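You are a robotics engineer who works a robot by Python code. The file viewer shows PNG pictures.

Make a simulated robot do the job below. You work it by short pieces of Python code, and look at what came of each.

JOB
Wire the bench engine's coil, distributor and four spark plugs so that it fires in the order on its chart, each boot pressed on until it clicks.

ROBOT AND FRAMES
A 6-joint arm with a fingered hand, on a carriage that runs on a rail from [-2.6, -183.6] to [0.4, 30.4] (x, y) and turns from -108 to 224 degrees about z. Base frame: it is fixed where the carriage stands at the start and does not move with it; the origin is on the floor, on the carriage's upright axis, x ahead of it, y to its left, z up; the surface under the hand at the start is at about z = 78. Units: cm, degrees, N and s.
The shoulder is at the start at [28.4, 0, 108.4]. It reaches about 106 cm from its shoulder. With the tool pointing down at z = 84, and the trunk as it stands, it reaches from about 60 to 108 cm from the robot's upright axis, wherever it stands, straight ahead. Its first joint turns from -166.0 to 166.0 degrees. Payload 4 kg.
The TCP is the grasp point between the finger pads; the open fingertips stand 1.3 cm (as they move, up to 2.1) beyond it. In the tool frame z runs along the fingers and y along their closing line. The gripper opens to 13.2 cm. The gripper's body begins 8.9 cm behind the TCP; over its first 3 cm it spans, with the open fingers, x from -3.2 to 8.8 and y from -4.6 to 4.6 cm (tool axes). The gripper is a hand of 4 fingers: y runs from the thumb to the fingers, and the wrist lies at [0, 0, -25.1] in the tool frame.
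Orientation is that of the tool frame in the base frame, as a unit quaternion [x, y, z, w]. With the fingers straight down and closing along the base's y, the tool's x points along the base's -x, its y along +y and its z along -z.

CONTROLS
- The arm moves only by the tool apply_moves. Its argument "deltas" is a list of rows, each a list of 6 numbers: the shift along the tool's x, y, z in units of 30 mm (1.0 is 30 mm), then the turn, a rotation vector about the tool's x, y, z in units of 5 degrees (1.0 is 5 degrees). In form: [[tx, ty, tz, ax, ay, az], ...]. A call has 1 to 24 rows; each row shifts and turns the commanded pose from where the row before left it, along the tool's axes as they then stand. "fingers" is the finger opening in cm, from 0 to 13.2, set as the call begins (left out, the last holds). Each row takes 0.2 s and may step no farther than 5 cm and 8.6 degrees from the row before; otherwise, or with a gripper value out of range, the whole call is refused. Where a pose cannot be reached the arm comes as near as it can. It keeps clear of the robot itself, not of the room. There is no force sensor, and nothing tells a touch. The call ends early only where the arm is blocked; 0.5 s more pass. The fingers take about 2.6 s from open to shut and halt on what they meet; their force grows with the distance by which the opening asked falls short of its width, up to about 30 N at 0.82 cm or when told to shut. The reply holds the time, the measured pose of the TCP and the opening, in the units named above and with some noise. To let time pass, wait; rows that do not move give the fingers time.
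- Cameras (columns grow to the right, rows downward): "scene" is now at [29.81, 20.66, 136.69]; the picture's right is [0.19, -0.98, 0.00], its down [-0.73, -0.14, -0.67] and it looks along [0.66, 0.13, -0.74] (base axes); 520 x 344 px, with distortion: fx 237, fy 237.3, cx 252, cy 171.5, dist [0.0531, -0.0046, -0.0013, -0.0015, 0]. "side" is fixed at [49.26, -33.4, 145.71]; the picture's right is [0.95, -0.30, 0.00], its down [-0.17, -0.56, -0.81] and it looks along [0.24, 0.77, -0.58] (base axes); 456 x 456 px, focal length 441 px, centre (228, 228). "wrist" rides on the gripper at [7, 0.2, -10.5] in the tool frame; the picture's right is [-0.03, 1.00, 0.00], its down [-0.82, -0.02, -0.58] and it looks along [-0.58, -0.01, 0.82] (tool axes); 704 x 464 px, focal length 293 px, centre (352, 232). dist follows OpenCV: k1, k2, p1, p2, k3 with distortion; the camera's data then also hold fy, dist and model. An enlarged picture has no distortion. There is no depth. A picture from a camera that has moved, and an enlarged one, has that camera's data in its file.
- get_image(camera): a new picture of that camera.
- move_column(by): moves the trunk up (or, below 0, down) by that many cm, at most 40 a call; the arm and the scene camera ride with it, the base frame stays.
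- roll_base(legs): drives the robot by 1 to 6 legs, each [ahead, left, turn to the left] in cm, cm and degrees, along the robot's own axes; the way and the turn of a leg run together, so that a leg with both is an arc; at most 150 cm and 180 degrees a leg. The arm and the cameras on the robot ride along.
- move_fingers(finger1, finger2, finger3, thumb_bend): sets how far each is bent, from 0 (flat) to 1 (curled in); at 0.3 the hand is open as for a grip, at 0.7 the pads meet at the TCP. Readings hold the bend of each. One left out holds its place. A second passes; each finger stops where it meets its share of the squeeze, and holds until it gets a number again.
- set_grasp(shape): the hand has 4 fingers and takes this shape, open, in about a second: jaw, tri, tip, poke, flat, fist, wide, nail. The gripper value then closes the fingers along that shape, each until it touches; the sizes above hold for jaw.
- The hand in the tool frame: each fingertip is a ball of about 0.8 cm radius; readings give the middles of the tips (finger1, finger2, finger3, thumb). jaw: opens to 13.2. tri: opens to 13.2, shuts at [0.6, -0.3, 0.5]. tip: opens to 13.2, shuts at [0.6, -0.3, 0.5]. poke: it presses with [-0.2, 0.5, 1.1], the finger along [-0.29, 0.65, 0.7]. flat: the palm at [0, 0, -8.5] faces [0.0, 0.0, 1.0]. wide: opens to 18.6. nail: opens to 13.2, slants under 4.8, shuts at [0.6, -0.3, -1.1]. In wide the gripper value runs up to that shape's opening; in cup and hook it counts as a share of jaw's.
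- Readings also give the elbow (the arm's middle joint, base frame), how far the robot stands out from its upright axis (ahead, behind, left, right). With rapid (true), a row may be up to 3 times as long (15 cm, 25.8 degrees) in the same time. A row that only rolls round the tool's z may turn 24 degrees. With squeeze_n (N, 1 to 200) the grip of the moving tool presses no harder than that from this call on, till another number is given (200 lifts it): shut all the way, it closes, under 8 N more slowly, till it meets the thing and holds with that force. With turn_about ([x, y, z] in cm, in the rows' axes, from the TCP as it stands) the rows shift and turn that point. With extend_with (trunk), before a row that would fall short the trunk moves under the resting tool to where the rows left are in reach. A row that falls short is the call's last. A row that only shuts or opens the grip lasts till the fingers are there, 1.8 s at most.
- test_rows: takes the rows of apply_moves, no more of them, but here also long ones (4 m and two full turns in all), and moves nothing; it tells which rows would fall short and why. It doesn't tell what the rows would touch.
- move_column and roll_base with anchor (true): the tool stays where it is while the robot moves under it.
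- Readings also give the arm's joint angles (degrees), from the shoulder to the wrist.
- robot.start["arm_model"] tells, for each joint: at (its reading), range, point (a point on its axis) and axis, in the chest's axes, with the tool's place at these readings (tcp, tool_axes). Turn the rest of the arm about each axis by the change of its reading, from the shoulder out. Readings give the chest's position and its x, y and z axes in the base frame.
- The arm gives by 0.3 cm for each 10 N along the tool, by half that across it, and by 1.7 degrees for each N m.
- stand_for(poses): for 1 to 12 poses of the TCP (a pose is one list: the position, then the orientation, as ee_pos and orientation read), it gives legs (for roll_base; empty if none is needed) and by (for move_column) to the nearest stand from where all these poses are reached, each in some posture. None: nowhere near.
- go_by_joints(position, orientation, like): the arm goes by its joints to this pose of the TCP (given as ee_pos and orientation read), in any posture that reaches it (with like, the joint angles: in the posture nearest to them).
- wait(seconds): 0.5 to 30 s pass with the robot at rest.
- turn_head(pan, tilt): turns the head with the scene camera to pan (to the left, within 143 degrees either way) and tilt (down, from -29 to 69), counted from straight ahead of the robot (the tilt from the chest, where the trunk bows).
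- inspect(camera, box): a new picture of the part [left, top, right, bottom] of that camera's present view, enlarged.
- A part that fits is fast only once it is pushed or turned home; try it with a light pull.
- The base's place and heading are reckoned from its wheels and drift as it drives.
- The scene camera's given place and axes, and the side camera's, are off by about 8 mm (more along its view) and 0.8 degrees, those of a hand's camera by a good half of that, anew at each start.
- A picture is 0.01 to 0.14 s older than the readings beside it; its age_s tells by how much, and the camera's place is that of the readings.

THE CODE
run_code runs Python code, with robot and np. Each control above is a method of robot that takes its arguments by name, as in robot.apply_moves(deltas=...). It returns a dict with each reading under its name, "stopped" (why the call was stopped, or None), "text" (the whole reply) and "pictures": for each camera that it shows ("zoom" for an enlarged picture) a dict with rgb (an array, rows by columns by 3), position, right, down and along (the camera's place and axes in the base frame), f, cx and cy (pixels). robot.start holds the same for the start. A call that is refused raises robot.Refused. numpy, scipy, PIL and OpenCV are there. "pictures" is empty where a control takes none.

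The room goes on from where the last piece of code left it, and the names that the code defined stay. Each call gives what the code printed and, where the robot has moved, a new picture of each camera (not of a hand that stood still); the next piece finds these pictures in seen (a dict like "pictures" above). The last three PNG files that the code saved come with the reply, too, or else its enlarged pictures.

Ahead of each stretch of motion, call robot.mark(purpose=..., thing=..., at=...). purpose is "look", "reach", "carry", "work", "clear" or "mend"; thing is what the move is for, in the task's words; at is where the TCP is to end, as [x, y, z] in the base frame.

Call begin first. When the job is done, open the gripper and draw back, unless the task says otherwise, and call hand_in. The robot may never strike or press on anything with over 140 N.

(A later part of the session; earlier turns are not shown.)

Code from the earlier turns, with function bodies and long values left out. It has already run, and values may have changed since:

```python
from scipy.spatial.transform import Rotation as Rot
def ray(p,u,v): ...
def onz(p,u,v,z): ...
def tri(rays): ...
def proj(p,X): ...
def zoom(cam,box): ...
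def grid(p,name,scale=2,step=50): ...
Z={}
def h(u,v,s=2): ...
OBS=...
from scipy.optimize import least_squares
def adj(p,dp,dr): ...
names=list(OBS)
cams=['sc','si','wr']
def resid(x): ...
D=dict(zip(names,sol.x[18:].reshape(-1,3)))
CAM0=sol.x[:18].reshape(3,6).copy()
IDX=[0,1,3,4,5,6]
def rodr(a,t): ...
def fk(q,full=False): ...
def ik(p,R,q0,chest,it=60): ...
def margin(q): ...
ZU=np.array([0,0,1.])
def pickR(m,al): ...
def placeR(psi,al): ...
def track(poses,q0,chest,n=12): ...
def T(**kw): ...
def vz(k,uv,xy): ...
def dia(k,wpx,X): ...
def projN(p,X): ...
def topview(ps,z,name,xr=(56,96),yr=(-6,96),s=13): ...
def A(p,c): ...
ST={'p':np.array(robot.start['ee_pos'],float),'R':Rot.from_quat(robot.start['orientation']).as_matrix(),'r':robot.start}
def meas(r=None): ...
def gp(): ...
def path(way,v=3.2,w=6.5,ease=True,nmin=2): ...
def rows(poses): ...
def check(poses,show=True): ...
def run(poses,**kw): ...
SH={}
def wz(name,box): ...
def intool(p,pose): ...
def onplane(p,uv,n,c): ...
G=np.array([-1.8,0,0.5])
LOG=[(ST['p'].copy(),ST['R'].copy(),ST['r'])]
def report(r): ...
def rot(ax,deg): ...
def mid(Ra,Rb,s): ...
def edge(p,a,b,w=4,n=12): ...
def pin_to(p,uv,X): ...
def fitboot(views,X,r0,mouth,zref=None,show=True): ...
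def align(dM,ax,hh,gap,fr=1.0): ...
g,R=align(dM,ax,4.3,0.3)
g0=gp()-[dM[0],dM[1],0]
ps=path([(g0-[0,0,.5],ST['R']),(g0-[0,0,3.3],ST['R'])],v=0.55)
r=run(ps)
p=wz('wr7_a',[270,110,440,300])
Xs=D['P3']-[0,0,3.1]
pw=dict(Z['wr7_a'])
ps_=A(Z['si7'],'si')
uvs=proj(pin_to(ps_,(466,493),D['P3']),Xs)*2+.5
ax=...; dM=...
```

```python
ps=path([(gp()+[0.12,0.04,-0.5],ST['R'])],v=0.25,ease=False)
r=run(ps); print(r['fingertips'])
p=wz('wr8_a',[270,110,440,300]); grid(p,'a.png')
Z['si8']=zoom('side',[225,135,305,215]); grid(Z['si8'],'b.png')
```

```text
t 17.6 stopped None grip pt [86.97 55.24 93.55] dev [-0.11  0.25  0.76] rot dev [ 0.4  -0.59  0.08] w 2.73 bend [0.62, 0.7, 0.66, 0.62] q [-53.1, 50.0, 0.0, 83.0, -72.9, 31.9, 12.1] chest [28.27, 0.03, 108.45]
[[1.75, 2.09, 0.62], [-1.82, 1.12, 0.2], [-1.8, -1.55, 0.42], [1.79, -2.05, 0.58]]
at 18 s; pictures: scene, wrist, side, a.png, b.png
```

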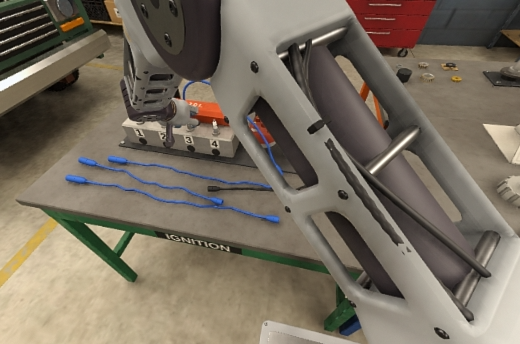

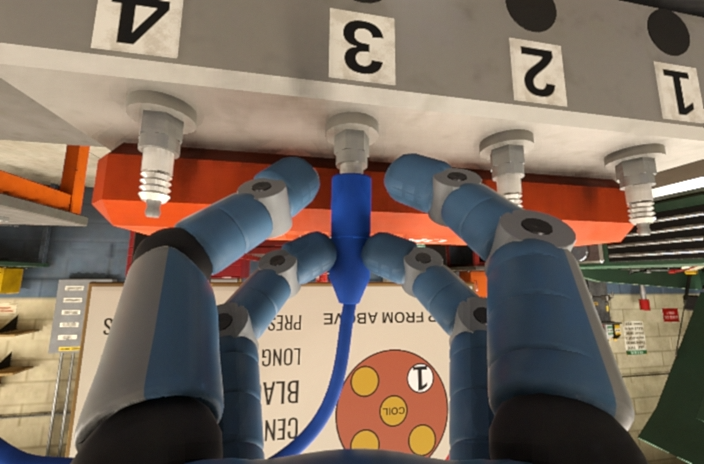

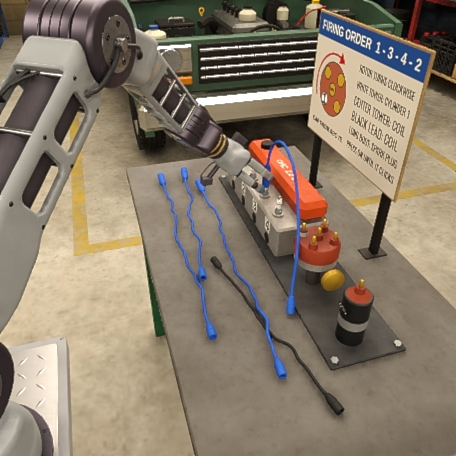

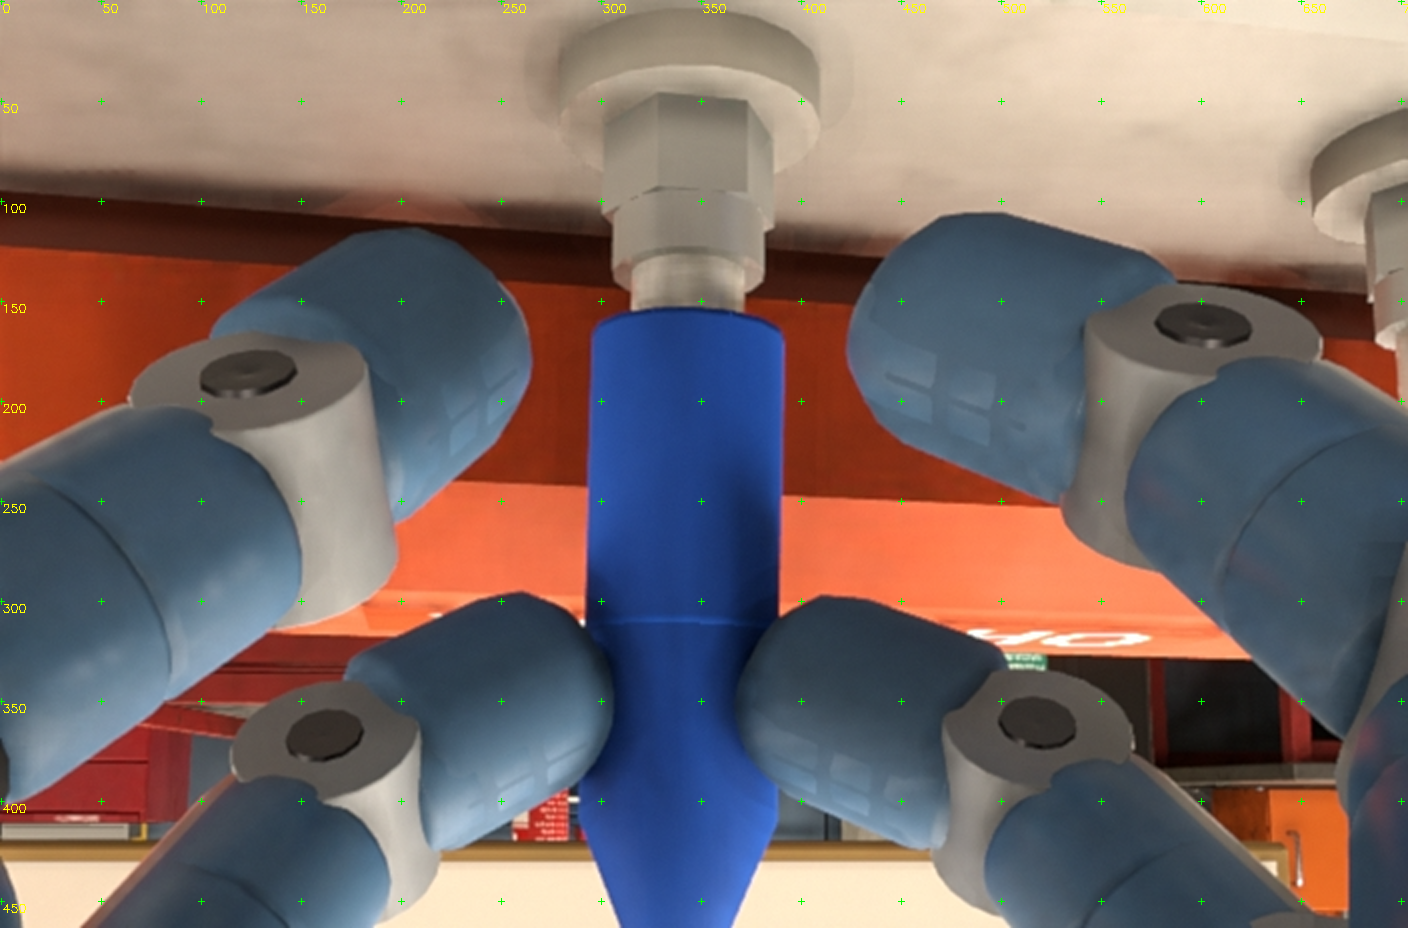

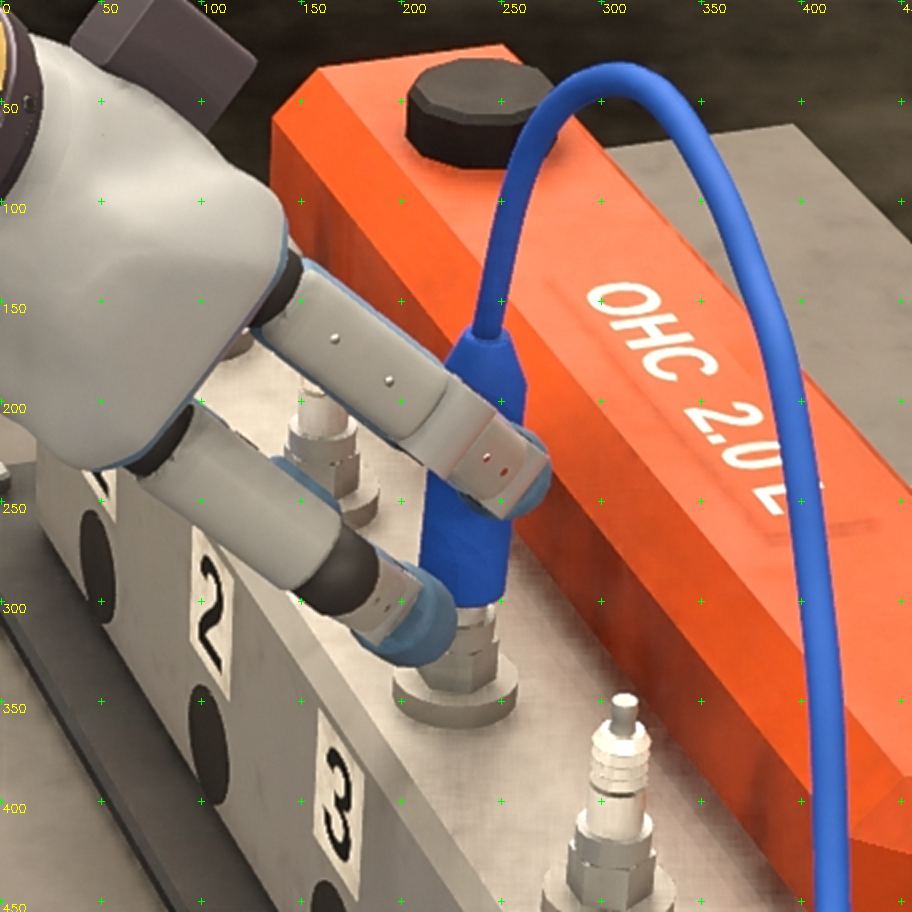

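```python
ps=path([(gp()+[-0.15,-0.03,1.0],ST['R'])],v=0.35,ease=False)
robot.mark(purpose='work',thing='light pull on the boot of spark plug 3',at=[float(x) for x in ps[-1][0]])
r=run(ps); print(r['fingertips'])
p=wz('wr9_a',[270,110,440,300]); grid(p,'a.png')
Z['si9']=zoom('side',[225,135,305,215]); grid(Z['si9'],'b.png')
```

```text
t 18.5 stopped None grip pt [87.   55.21 93.88] dev [0.06 0.25 0.11] rot dev [0.09 0.01 0.09] w 2.73 bend [0.62, 0.69, 0.66, 0.62] q [-53.1, 49.5, 0.0, 83.0, -71.0, 32.0, 10.2] chest [28.33, 0.06, 108.43]
[[1.75, 2.09, 0.62], [-1.78, 1.19, 0.29], [-1.8, -1.55, 0.42], [1.79, -2.05, 0.58]]
at 18 s; pictures: scene, wrist, side, a.png, b.png
```

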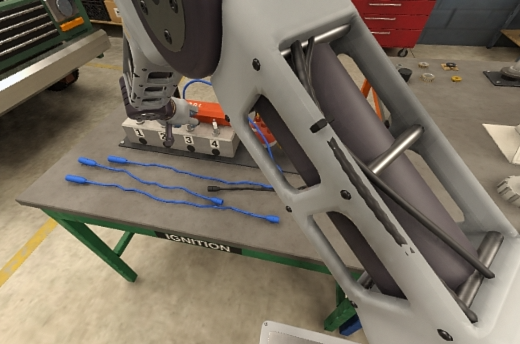

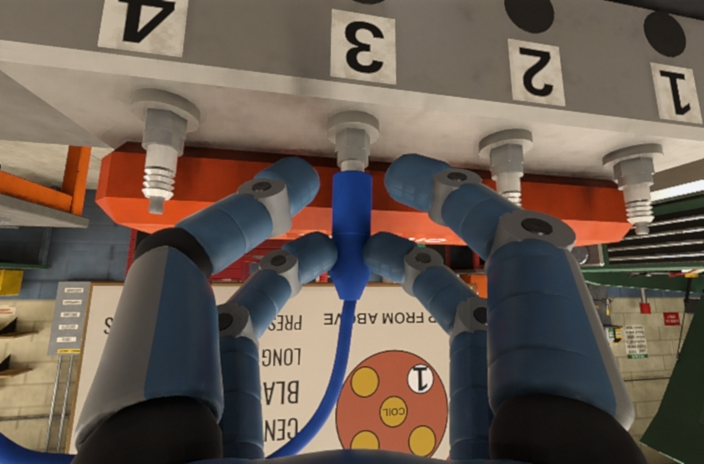

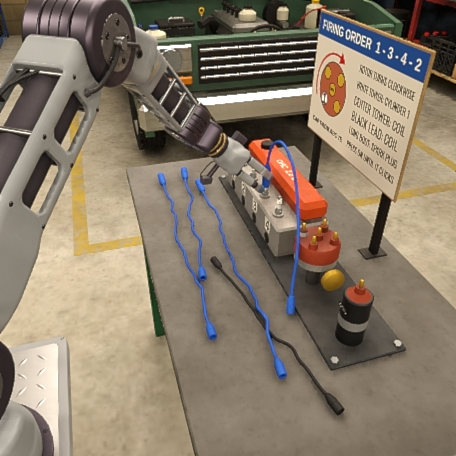

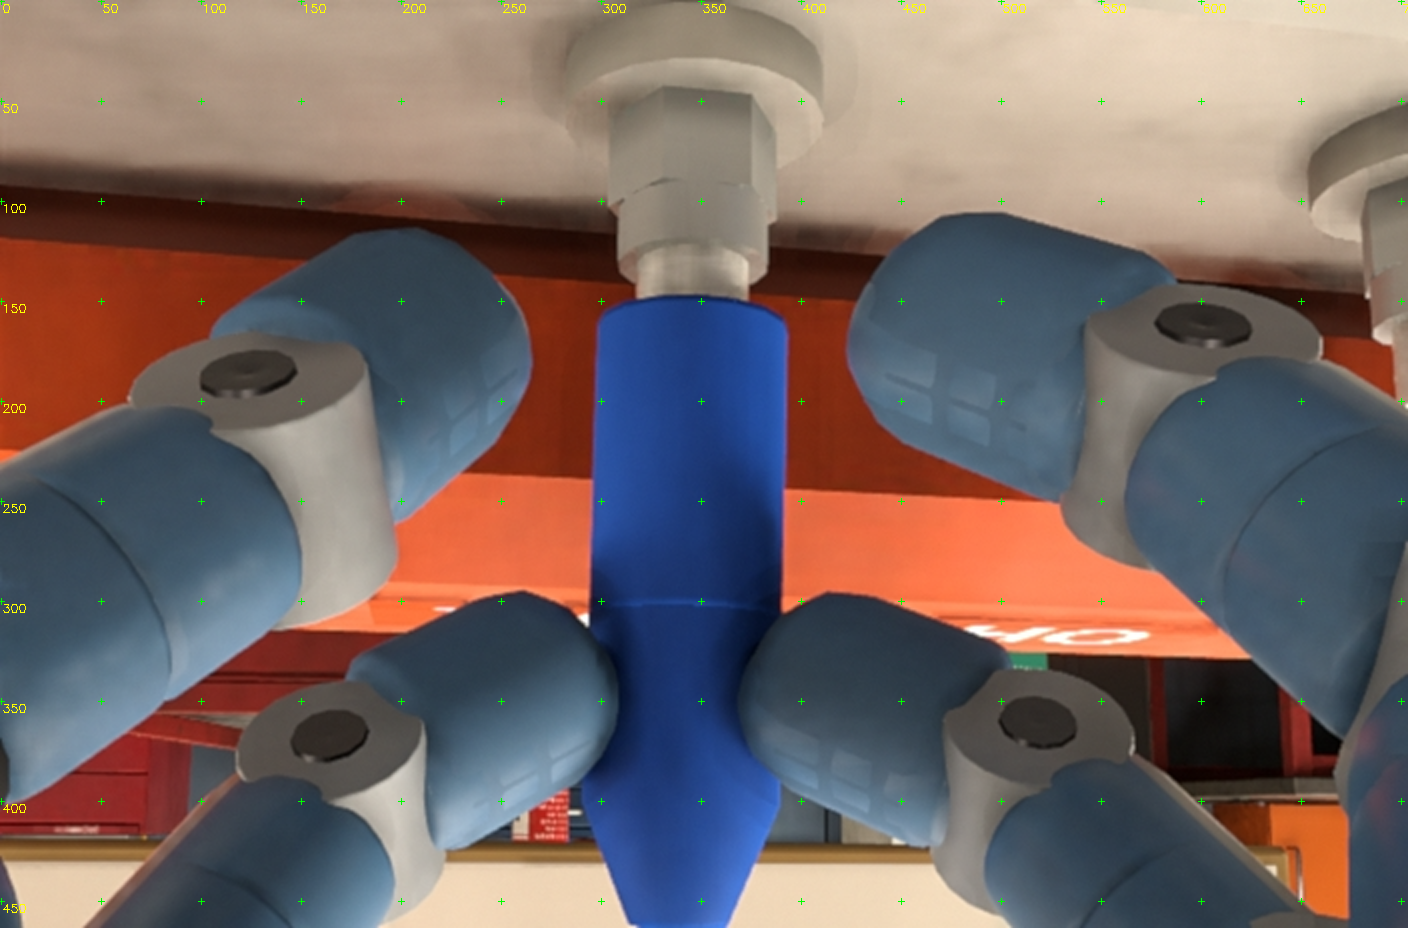

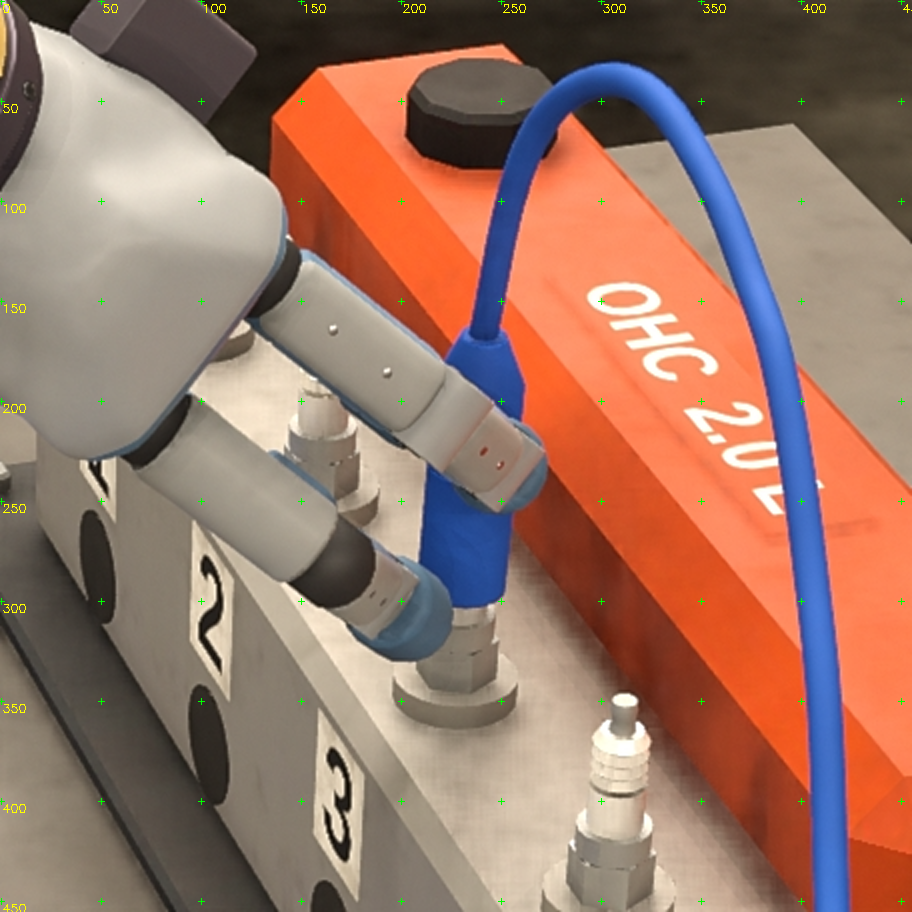

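```python
ps=path([(gp()+[-0.1,0,0.4],ST['R'])],v=0.2,ease=False)
r=run(ps); print(r['fingertips'])
p=wz('wr10_a',[270,110,440,300]); grid(p,'a.png')
Z['si10']=zoom('side',[225,135,305,215]); grid(Z['si10'],'b.png')
```

```text
t 19.2 stopped None grip pt [86.91 55.12 93.87] dev [ 0.07  0.16 -0.29] rot dev [0.07 0.26 0.08] w 2.73 bend [0.62, 0.68, 0.66, 0.62] q [-53.1, 49.3, 0.0, 83.0, -70.3, 32.1, 9.5] chest [28.34, 0.05, 108.43]
[[1.75, 2.09, 0.62], [-1.78, 1.19, 0.29], [-1.81, -1.38, 0.34], [1.79, -2.05, 0.58]]
at 19 s; pictures: scene, wrist, side, a.png, b.png
```

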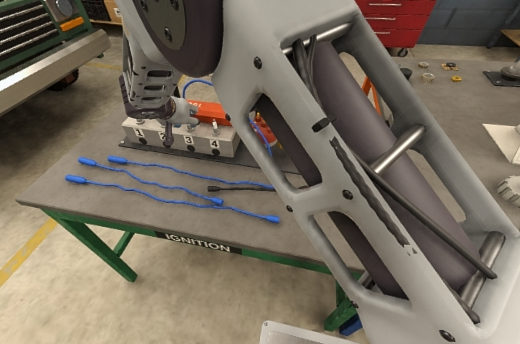

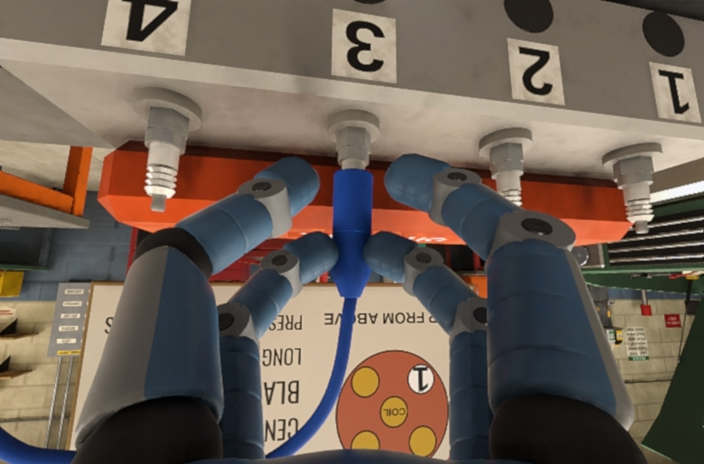

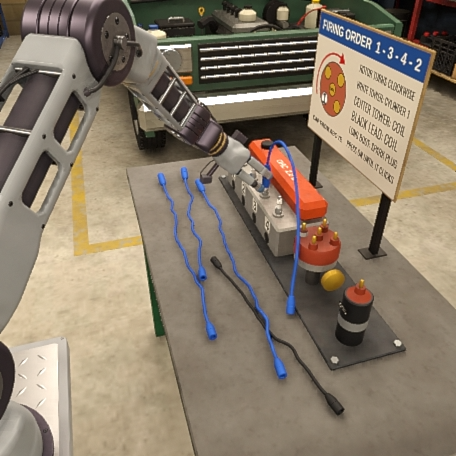

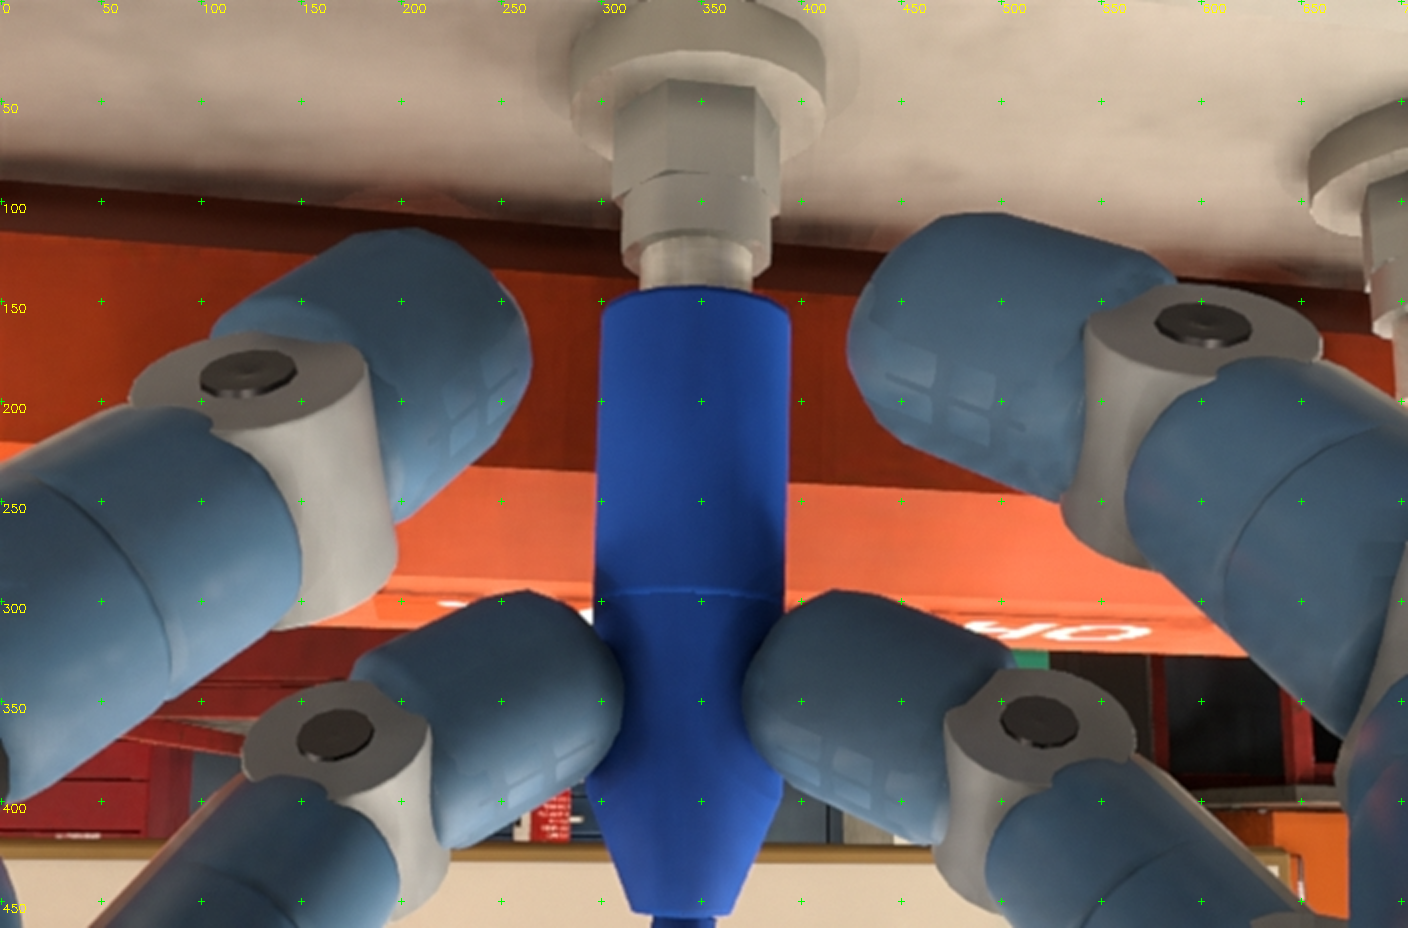

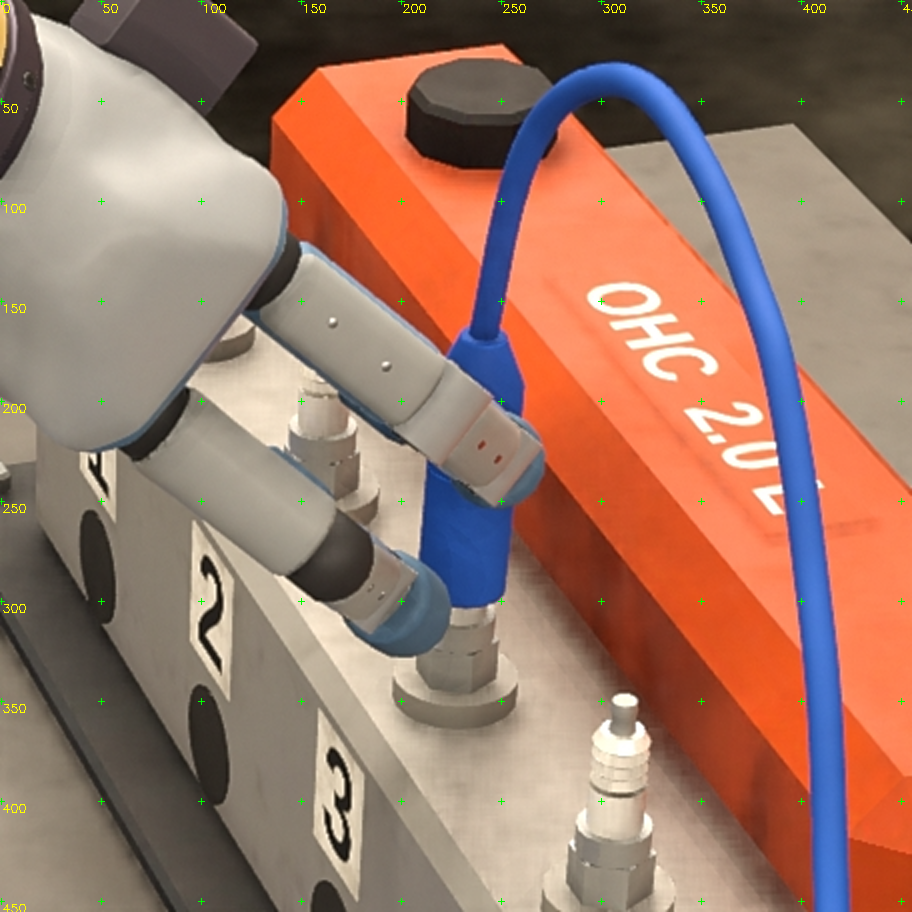

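```python
for p_,R_,r_ in LOG: print(r_['t'],list(r_['pictures'].keys()))
Z['wr10_L']=wz('wr10_L',[470,0,704,240]); Z['wr10_R']=wz('wr10_R',[80,0,410,220])
grid(Z['wr10_L'],'a.png'); grid(Z['wr10_R'],'b.png')
Z['si10h']=zoom('side',[235,150,295,210]); grid(Z['si10h'],'c.png')
```

```text
4.1 []
5.8 []
6.7 []
8.3 []
13.1 []
14.7 []
16.8 []
17.6 []
18.5 []
19.2 []
at 19 s; pictures: a.png, b.png, c.png
```

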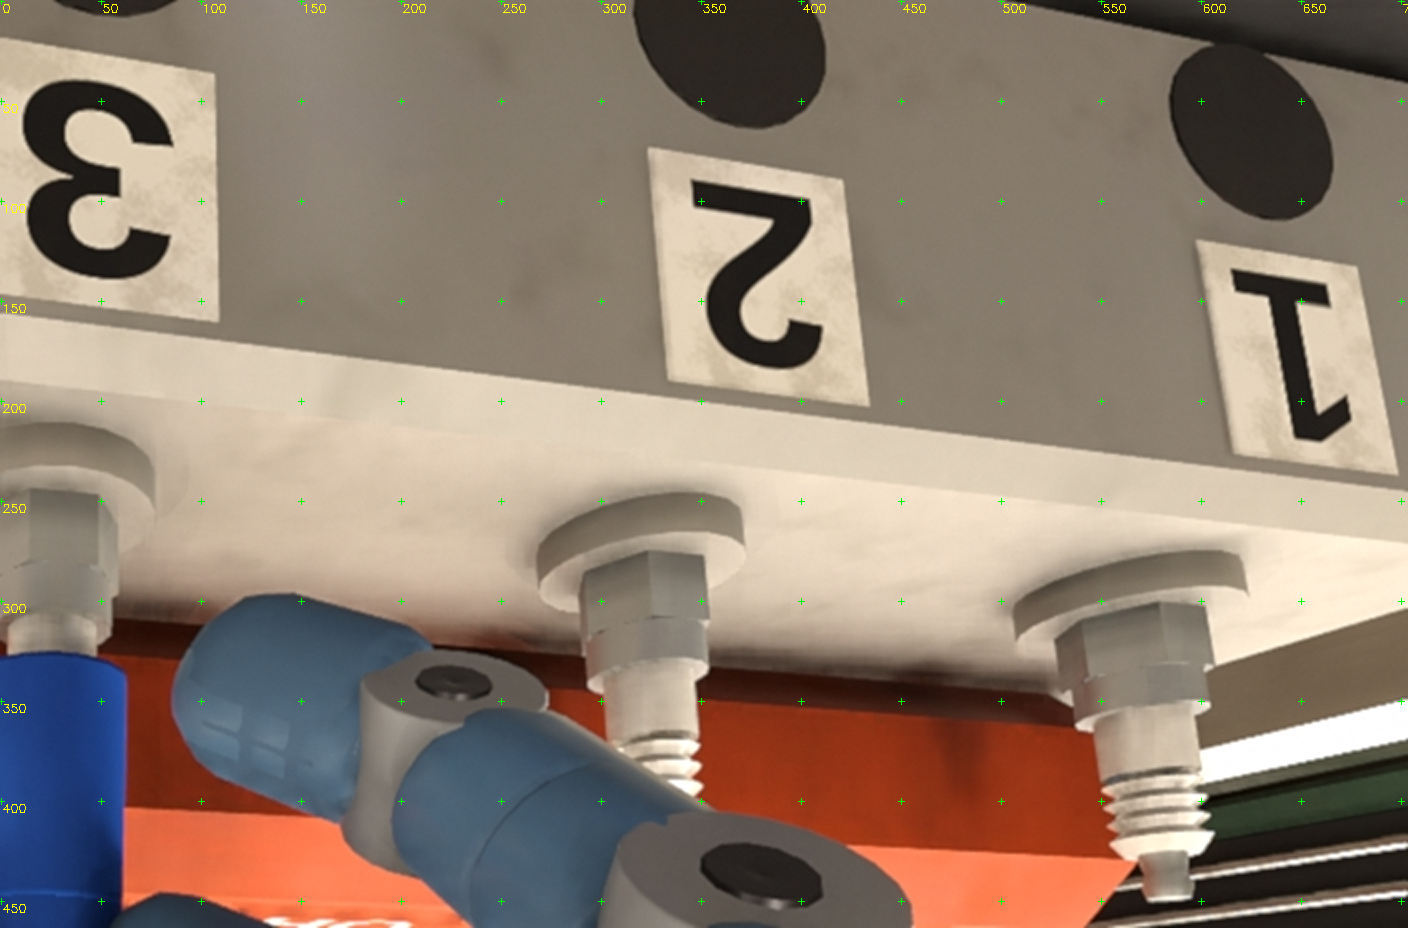

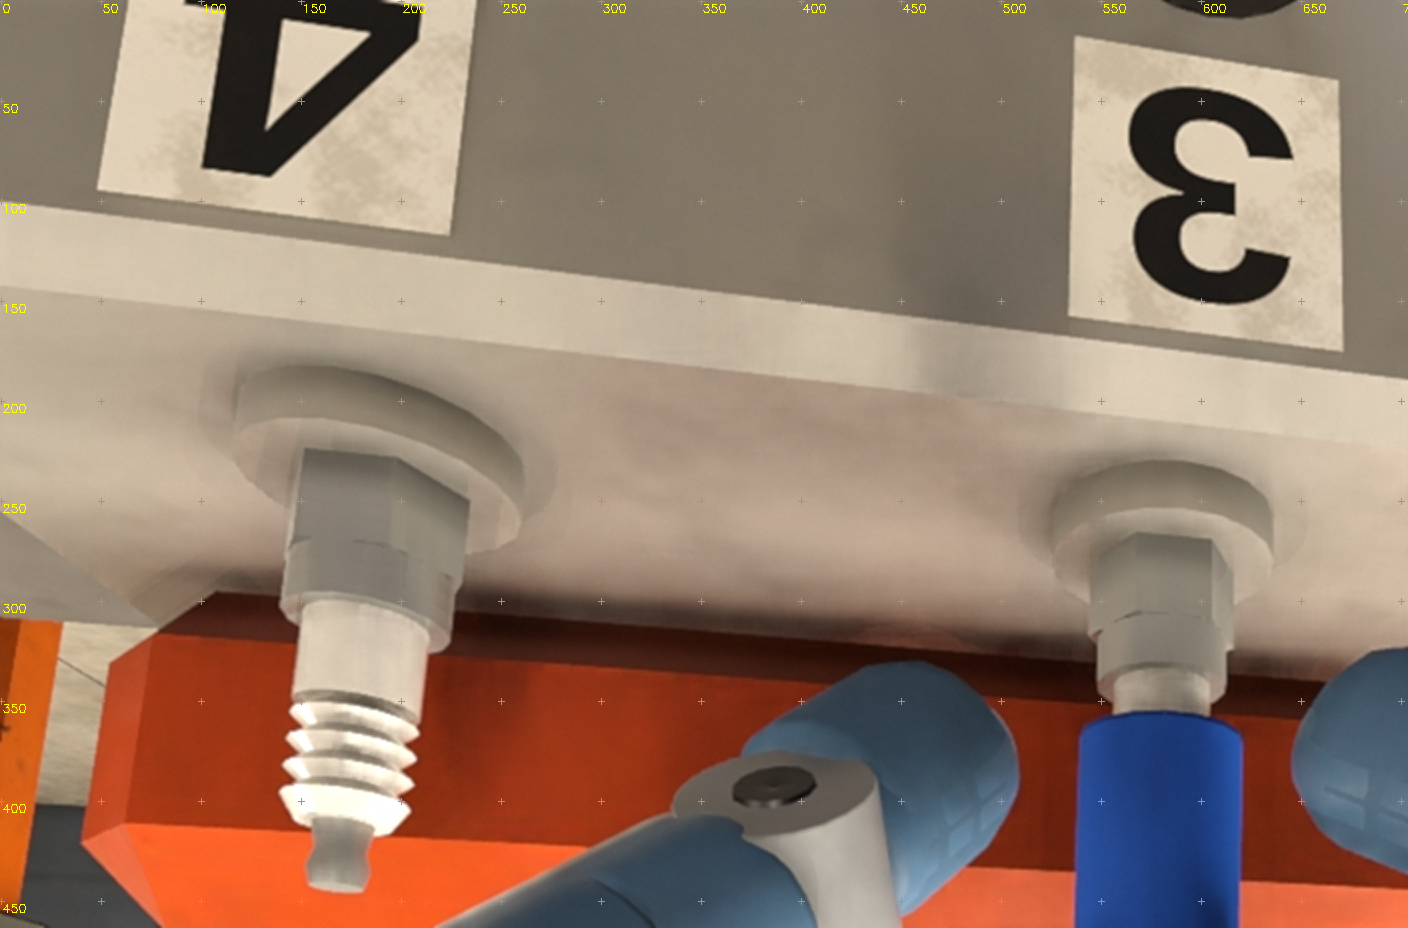

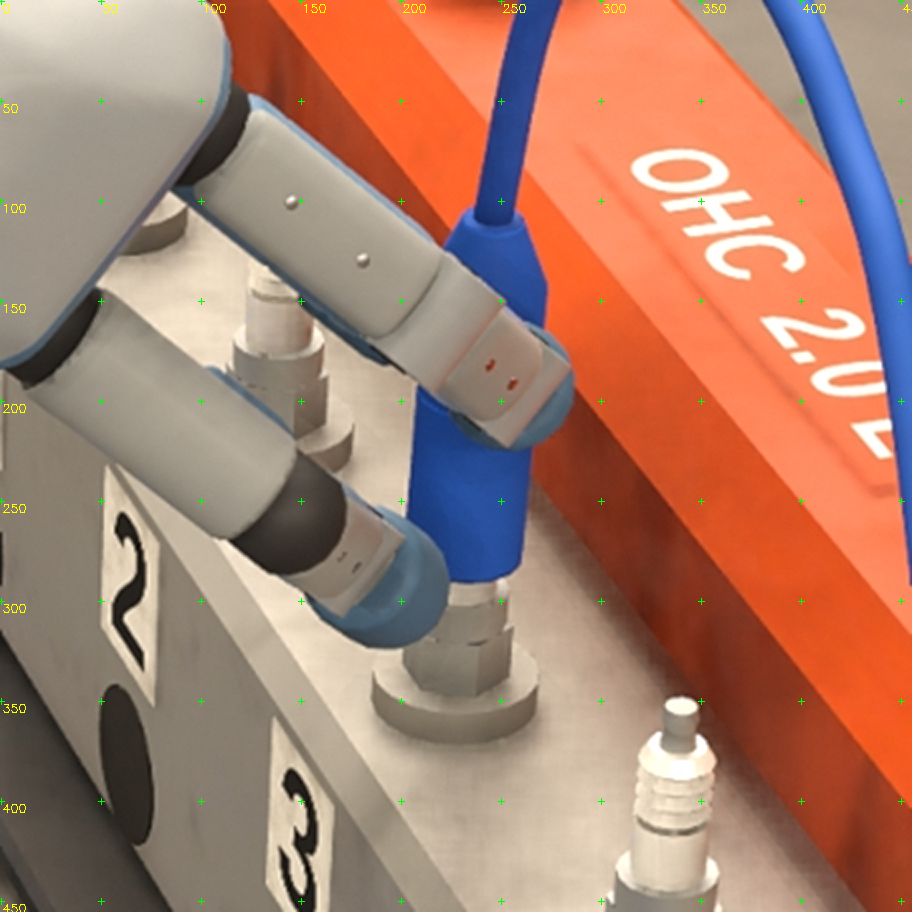

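```python
def addobs(k,**kw):
    for n,uv in kw.items(): OBS.setdefault(n,{})[k]=uv
addobs('wr10_L',L3BL=(215,73),L3TL=(219,321),L2BR=(648,148),L2BL=(843,180),L2TR=(669,380),L2TL=(869,406),L1BR=(1196,239),L1BL=(1358,267),L1TR=(1234,454),L1TL=(1397,474),P1=(1169,898))
addobs('wr10_R',L4TR=(97,189),L4TL=(450,235),L3BR=(1075,36),L3BL=(1339,80),L3TR=(1069,315),L3TL=(1343,351),P4=(335,886))
addobs('wr1_b',L2TL=(680,162),L2TR=(692,331),L2BL=(604,287),L2BR=(612,441),CL_n=(176,62))
addobs('wr1_a',DL_n=(721,567)); addobs('wr2_a',DL_n=(682,787))
addobs('wr_p',L4BR=(110,286),L4BL=(222,285),L4TR=(104,370),L4TL=(222,368),L3BR=(443,284),L3BL=(554,282),L3TR=(452,367),L3TL=(569,365),L2BR=(776,281),L2BL=(887,279),L2TR=(801,364),L2TL=(919,362),L1BR=(1109,277),L1TR=(1152,361))
addobs('sc_p',L1TL=(80,318),L1TR=(156,326),L1BL=(112,394),L1BR=(186,402),L2TL=(309,350),L2TR=(388,359),L2BL=(335,425),L2BR=(412,434),L3TL=(546,384),L3TR=(628,393),L3BL=(565,460),L3BR=(645,469),L4TL=(793,419),L4TR=(877,428),L4BL=(803,494),L4BR=(886,503))
addobs('si_p',L1TL=(157,281),L1BR=(185,418),L2TL=(245,416),L2BR=(276,558),L3TL=(346,569),L3BR=(378,720),L4TL=(459,738),L4BR=(496,902))
addobs('wr5_a',P3=(671,207),P2=(1337,251))
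# nominal camera in the tool frame
qs=[intool(Z[k],SH[k]) for k in Z if k.startswith('wr') and k in SH]
CT={k:np.mean([q[k] for q in qs],0) for k in('position','right','down','along')}
print({k:v.round(4).tolist() for k,v in CT.items()})
CT['position']=np.array([7,0.2,-10.5]); M_=Rot.from_matrix(np.c_[CT['right'],CT['down'],CT['along']]).as_matrix(); CT['right'],CT['down'],CT['along']=M_.T
def wcam(p,P,R,c):
    q=dict(p); Rc=Rot.from_rotvec(np.radians(c[3:])).as_matrix()
    q['position']=P+R@(CT['position']+c[:3])
    for k in('right','down','along'): q[k]=R@Rc@CT[k]
    return q
def toolpose(k):
    # average of the reading and the pose that the picture's own data imply
    P,R=SH[k]; p=Z[k]; R2=Rot.from_matrix(np.c_[p['right'],p['down'],p['along']]@M_.T).as_matrix()
    Rm=mid(R,R2,.5); P2=p['position']-Rm@CT['position']
    return (P+P2)/2,Rm
def shot(k): return k.split('_')[0]
def BA():
    global names,D,CAM0,WC,SP
    names=list(OBS); X0=np.array([D[n] if n in D else tri([ray(Z[k],*h(*uv)) for k,uv in OBS[n].items()])[0] for n in names])
    keys=sorted({k for o in OBS.values() for k in o}); shots=sorted({shot(k) for k in keys if k.startswith('wr')})
    TP={k:toolpose(k) for k in keys if k.startswith('wr')}; ns=len(shots)
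    def resid(x):
        C=x[:18].reshape(3,6); S=x[18:18+6*ns].reshape(-1,6); X=dict(zip(names,x[18+6*ns:].reshape(-1,3))); r=[]; ZZ={}
        for k in keys:
            if k.startswith('wr'):
                s=S[shots.index(shot(k))]; ZZ[k]=wcam(Z[k],TP[k][0]+s[:3],Rot.from_rotvec(np.radians(s[3:])).as_matrix()@TP[k][1],C[2])
            else: i=cams.index(k[:2]); ZZ[k]=adj(Z[k],C[i,:3],C[i,3:])
        for n in names:
            s=0.8 if n[0] in 'TPL' or n=='CO' or n[0]=='b' else (2.0 if not n.endswith('L_m') else 4)
            for k,uv in OBS[n].items(): r+=list((proj(ZZ[k],X[n])-h(*uv))/s)
        for i,s in enumerate([.8,.8,.45]): r+=list(C[i]/(s*.7))
        r+=list((S/[.08,.08,.08,.1,.1,.1]).ravel())
        for g,s in [(['P1','P2','P3','P4'],.02),(['T1','T2','T3','T4','TC','CO'],.02),(['bolt1','bolt2'],.03),(['AS_m','BS_m','K1_m','CS_m','DS_m','K2_m'],.08),([f'L{i}T{s}' for i in '1234' for s in 'LR'],.02)]:
            z=np.array([X[n][2] for n in g]); r+=list((z-z.mean())/s)
        return np.array(r)
    sol=least_squares(resid,np.r_[CAM0.ravel(),np.zeros(6*ns),X0.ravel()],loss='soft_l1',max_nfev=15)
    CAM0=sol.x[:18].reshape(3,6); WC=CAM0[2]; SP=dict(zip(shots,sol.x[18:18+6*ns].reshape(-1,6)))
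    D=dict(zip(names,sol.x[18+6*ns:].reshape(-1,3)))
    cov=np.linalg.inv(sol.jac.T@sol.jac)
    print(sol.cost,len(sol.fun)); print(CAM0.round(2)); print('sd wrist',np.sqrt(np.diag(cov))[12:18].round(2)); print({k:v.round(2).tolist() for k,v in SP.items()})
BA()
for n in ['P1','P2','P3','P4','T1','T2','T3','T4','TC','CO','DL_n','CL_n','AS_m','K1_m','L3TL']: print(n,D[n].round(2))
```

```text
{'position': [6.935, 0.2189, -10.4782], 'right': [-0.0257, 0.9997, 0.0004], 'down': [-0.816, -0.0207, -0.5778], 'along': [-0.5775, -0.0152, 0.8162]}
908.473926858961 368
[[-0.15  0.71 -0.32  0.44  0.25  0.61]
 [ 0.05 -0.19  0.36 -0.04 -0.25 -0.38]
 [-0.09 -0.18  0.1  -0.03 -0.06  0.01]]
sd wrist [0.11 0.17 0.21 0.15 0.19 0.16]
{'wr': [0.07, 0.03, -0.06, 0.06, -0.01, 0.04], 'wr1': [0.11, -0.08, -0.06, -0.01, -0.01, -0.03], 'wr10': [0.02, -0.14, -0.01, 0.07, 0.03, 0.03], 'wr2': [0.06, -0.03, 0.0, -0.0, -0.0, 0.0], 'wr5': [-0.01, -0.08, -0.09, -0.02, 0.0, -0.0]}
P1 [87.79 72.75 92.23]
P2 [87.67 63.88 92.23]
P3 [87.56 54.93 92.22]
P4 [87.43 45.89 92.27]
T1 [87.3  32.91 93.36]
T2 [87.25 28.12 93.36]
T3 [92.06 32.85 93.35]
T4 [92.01 28.07 93.36]
TC [89.64 30.49 93.36]
CO [89.5  14.11 93.35]
DL_n [78.8  55.78 78.97]
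CL_n [76.35 74.67 78.96]
AS_m [64.07 21.5  79.07]
K1_m [70.68 44.24 79.  ]
L3TL [84.64 56.33 86.62]
at 19 s; pictures: none, as the robot has not moved
```

```python
def cam(k):
    if k.startswith('wr'):
        P,R=toolpose(k); s=SP.get(shot(k),np.zeros(6)); return wcam(Z[k],P+s[:3],Rot.from_rotvec(np.radians(s[3:])).as_matrix()@R,WC)
    return A(Z[k],k[:2])
for n,o in OBS.items():
    for k,uv in o.items():
        e=proj(cam(k),D[n])-h(*uv)
        if np.abs(e).max()>1.5: print(n,k,e.round(1))
for k in ['wr10_L','wr10_R','wr1_b','wr5_a']: print(k,Z[k]['f'],Z[k]['cx'],Z[k]['cy'],Z[k]['rgb'].shape)
```

```text
P1 si_p [1.5 0.2]
P1 wr_p [0.6 1.7]
P1 wr10_L [ 0.1 -1.9]
P4 wr10_R [ 0.3 -1.5]
AL_n wr_l [ 4.2 -0.7]
BL_n sc_l [-2.1  0.3]
CL_n wr_l [ 3.6 -0.5]
CL_n wr1_b [ 4.1 -0.9]
DL_n sc_p [-1.7  0.6]
DL_n si_p [-1.7  1.6]
DL_n wr1_a [ 6.2 -2.7]
DL_n wr2_a [6.8 0.9]
AS_m wr_s [ 2.8 -0.8]
BS_n wr_s [ 1.6 -1.3]
K1_n wr_s [ 2.  -0.9]
bolt1 sc_l [-1.5  0.5]
AL_m wr_l [ 6.8 -1.6]
BL_m sc_l [-2.3  0.8]
CL_m sc_l [-2.2  0.4]
DL_m sc_p [-1.5 -0.1]
L3BL wr_p [10.3  6.5]
L3BL sc_p [14.7  3.5]
L3TL sc_p [-2.2 -0.7]
L3TL si_p [-3.7 -3.8]
L2BR wr_p [-5.3 -0.7]
L2BR si_p [-7.7 -3.3]
L2BL wr10_L [ 1.6 -0.1]
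L2BL wr1_b [1.2 2.5]
L2BL wr_p [-4.5 -0. ]
L2BL sc_p [ 0.8 -1.9]
L2TR wr10_L [-1.  -1.7]
L2TR wr1_b [ 4.4 -2.8]
L2TR wr_p [-1.7 -1.6]
L2TL wr1_b [-5.3  0. ]
L2TL wr_p [-11.2  -2.5]
L2TL sc_p [2.8 0.6]
L2TL si_p [-7.4 -1.7]
L1BR wr_p [-19.   -0.4]
L1BR sc_p [ 8.3 -0.9]
L1BR si_p [-7.1 -0.8]
L1BL wr10_L [2.4 0.9]
L1BL sc_p [30.9 -1. ]
L1TR wr_p [-9.1 -0.8]
L1TR sc_p [3.4 1.1]
L1TL wr10_L [-0.1 14.2]
L1TL sc_p [29.3  2.6]
L1TL si_p [-14.2   5.9]
L4TR wr10_R [12.6  0.1]
L4TR wr_p [-12.4   5.4]
L4TR sc_p [18.1  1.8]
L3BR wr10_R [-7.1 -0.2]
L3BR wr_p [-1.5 -0.7]
L3BR si_p [-3. -1.]
L3TR wr_p [ 0.4 15.5]
L3TR sc_p [20.8 -1.7]
L4BR wr_p [-12.6   0.3]
L4BR sc_p [ 5.7 -0.5]
L4BR si_p [-4.5  0.1]
L4BL wr_p [0.2 8.2]
L4BL sc_p [20.2  1.4]
wr10_L 566.4 23.5 448.5 (464, 704, 3)
wr10_R 617.9 577.7 489.3 (464, 704, 3)
wr1_b 485.5 120.7 384.5 (464, 704, 3)
wr5_a 617.9 345.7 310.0 (464, 704, 3)
at 19 s; pictures: none, as the robot has not moved
```

```python
import inspect as _i
_ls=least_squares
def least_squares(f,x0,**kw):
    if kw.get('max_nfev')==15:
        s=_ls(f,x0,max_nfev=12); return _ls(f,s.x,loss='soft_l1',f_scale=1.5,max_nfev=10)
    return _ls(f,x0,**kw)
BA()
for n in ['P1','P2','P3','P4','T1','T2','T3','T4','TC','CO','DL_n','CL_n','AS_m','K1_m','L3TL']: print(n,D[n].round(2))
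for n,o in OBS.items():
    for k,uv in o.items():
        e=proj(cam(k),D[n])-h(*uv)
        if np.abs(e).max()>2: print(n,k,e.round(1))
```

```text
32.825375224961164 368
[[-0.48  0.85 -0.4   0.53  0.18  0.62]
 [-0.1   0.08  0.28  0.   -0.14 -0.46]
 [ 0.11 -0.14  0.12 -0.35 -0.1  -0.15]]
sd wrist [0.07 0.13 0.19 0.1  0.16 0.12]
{'wr': [-0.01, -0.0, -0.0, -0.01, 0.03, -0.02], 'wr1': [0.02, 0.0, 0.02, -0.03, -0.02, 0.01], 'wr10': [0.04, -0.0, -0.0, 0.02, -0.0, 0.03], 'wr2': [-0.02, -0.01, -0.0, -0.0, 0.0, -0.0], 'wr5': [-0.02, 0.0, -0.0, -0.01, 0.0, 0.01]}
P1 [87.62 73.07 92.16]
P2 [87.51 64.11 92.17]
P3 [87.39 55.13 92.17]
P4 [87.28 46.16 92.17]
T1 [87.09 33.12 93.29]
T2 [87.04 28.34 93.29]
T3 [91.86 33.07 93.28]
T4 [91.81 28.28 93.28]
TC [89.43 30.7  93.28]
CO [89.26 14.31 93.28]
DL_n [78.7  55.96 79.  ]
CL_n [76.19 74.95 78.96]
AS_m [63.84 21.73 79.07]
K1_m [70.45 44.44 79.  ]
L3TL [84.77 56.66 86.28]
L2BL wr1_b [0.4 4. ]
at 19 s; pictures: none, as the robot has not moved
```

```python
def tcam(k): return wcam(Z[k],np.zeros(3),np.eye(3),WC)
def axis_in(q,E,r0):
    ns=[]
    for a,b in E:
        pts=edge(q,a,b); ds=np.array([ray(q,*e)[1] for e in pts]); n=np.linalg.svd(ds)[2][-1]; ns.append(n*np.sign(n@q['right']))
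    nl,nr=ns; ax=np.cross(nl,nr); ax/=np.linalg.norm(ax)
    c=np.linalg.solve(np.array([nl,nr,ax]),[r0,-r0,0])+q['position']
    return c,ax
for k,E in [('wr2_a',[((546,195),(572,640)),((738,185),(772,640))]),('wr4_a',[((546,190),(558,490)),((739,180),(755,490))]),('wr6_a',[((599,310),(590,580)),((784,310),(781,580))]),('wr10_a',[((601,335),(595,590)),((790,335),(784,590))])]:
    q=tcam(k); c,ax=axis_in(q,E,0.985); ax*=np.sign(ax[0]); v=G-c; foot=c+ax*(v@ax)
    print(k,'axis dir',ax,'alpha',np.degrees(np.arctan2(ax[2],ax[0])).round(1),'foot-G',(foot-G).round(2),'beyond',((foot-G)@[-.707,0,.707]).round(2))
P,R=toolpose('wr10_L'); P=P+SP['wr10'][:3]; print('P3 axis in tool',R.T@(D['P3']+[0,0,1.5]-P), 'G in base',P+R@G, D['P3'])
qa=tcam('wr1_a')
for nm,uv,x in [('in f1',(859,230),1.8),('in th',(462,250),1.8),('in f2',(838,578),-1.8),('in f3',(510,597),-1.8),('tip f2',(945,467),-1.8),('tip f1',(1000,92),1.8)]: print(nm,onplane(qa,uv,[1,0,0],x))
```

```text
wr2_a axis dir [ 0.7  -0.05  0.71] alpha 45.5 foot-G [-0.24 -0.04  0.24] beyond 0.34
wr4_a axis dir [ 0.74 -0.03  0.67] alpha 42.3 foot-G [-0.26 -0.12  0.28] beyond 0.38
wr6_a axis dir [0.68 0.04 0.73] alpha 47.1 foot-G [-0.25 -0.16  0.24] beyond 0.34
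wr10_a axis dir [0.83 0.05 0.56] alpha 34.1 foot-G [-0.45 -0.13  0.67] beyond 0.79
P3 axis in tool [-1.97 -0.06  0.99] G in base [86.92 55.11 93.88] [87.39 55.13 92.17]
in f1 [1.8  1.6  0.68]
in th [ 1.8  -1.64  0.48]
in f2 [-1.8   1.58  0.59]
in f3 [-1.8  -1.55  0.41]
tip f2 [-1.8   2.9   2.41]
tip f1 [1.8  3.34 3.71]
at 19 s; pictures: none, as the robot has not moved
```

```python
r=robot.move_fingers(finger2=0.6,finger3=0.6); report(r)
p=wz('wr11_a',[270,110,440,300]); grid(p,'a.png')
Z['si11h']=zoom('side',[235,150,295,210]); grid(Z['si11h'],'b.png')
```

```text
t 20.2 stopped None grip pt [86.81 55.18 94.  ] dev [-0.03  0.22 -0.17] rot dev [0.19 0.02 0.13] w 2.73 bend [0.62, 0.6, 0.6, 0.62] q [-53.1, 49.1, 0.0, 83.1, -70.4, 32.2, 9.6] chest [28.32, 0.05, 108.44]
at 20 s; pictures: scene, wrist, side, a.png, b.png
```

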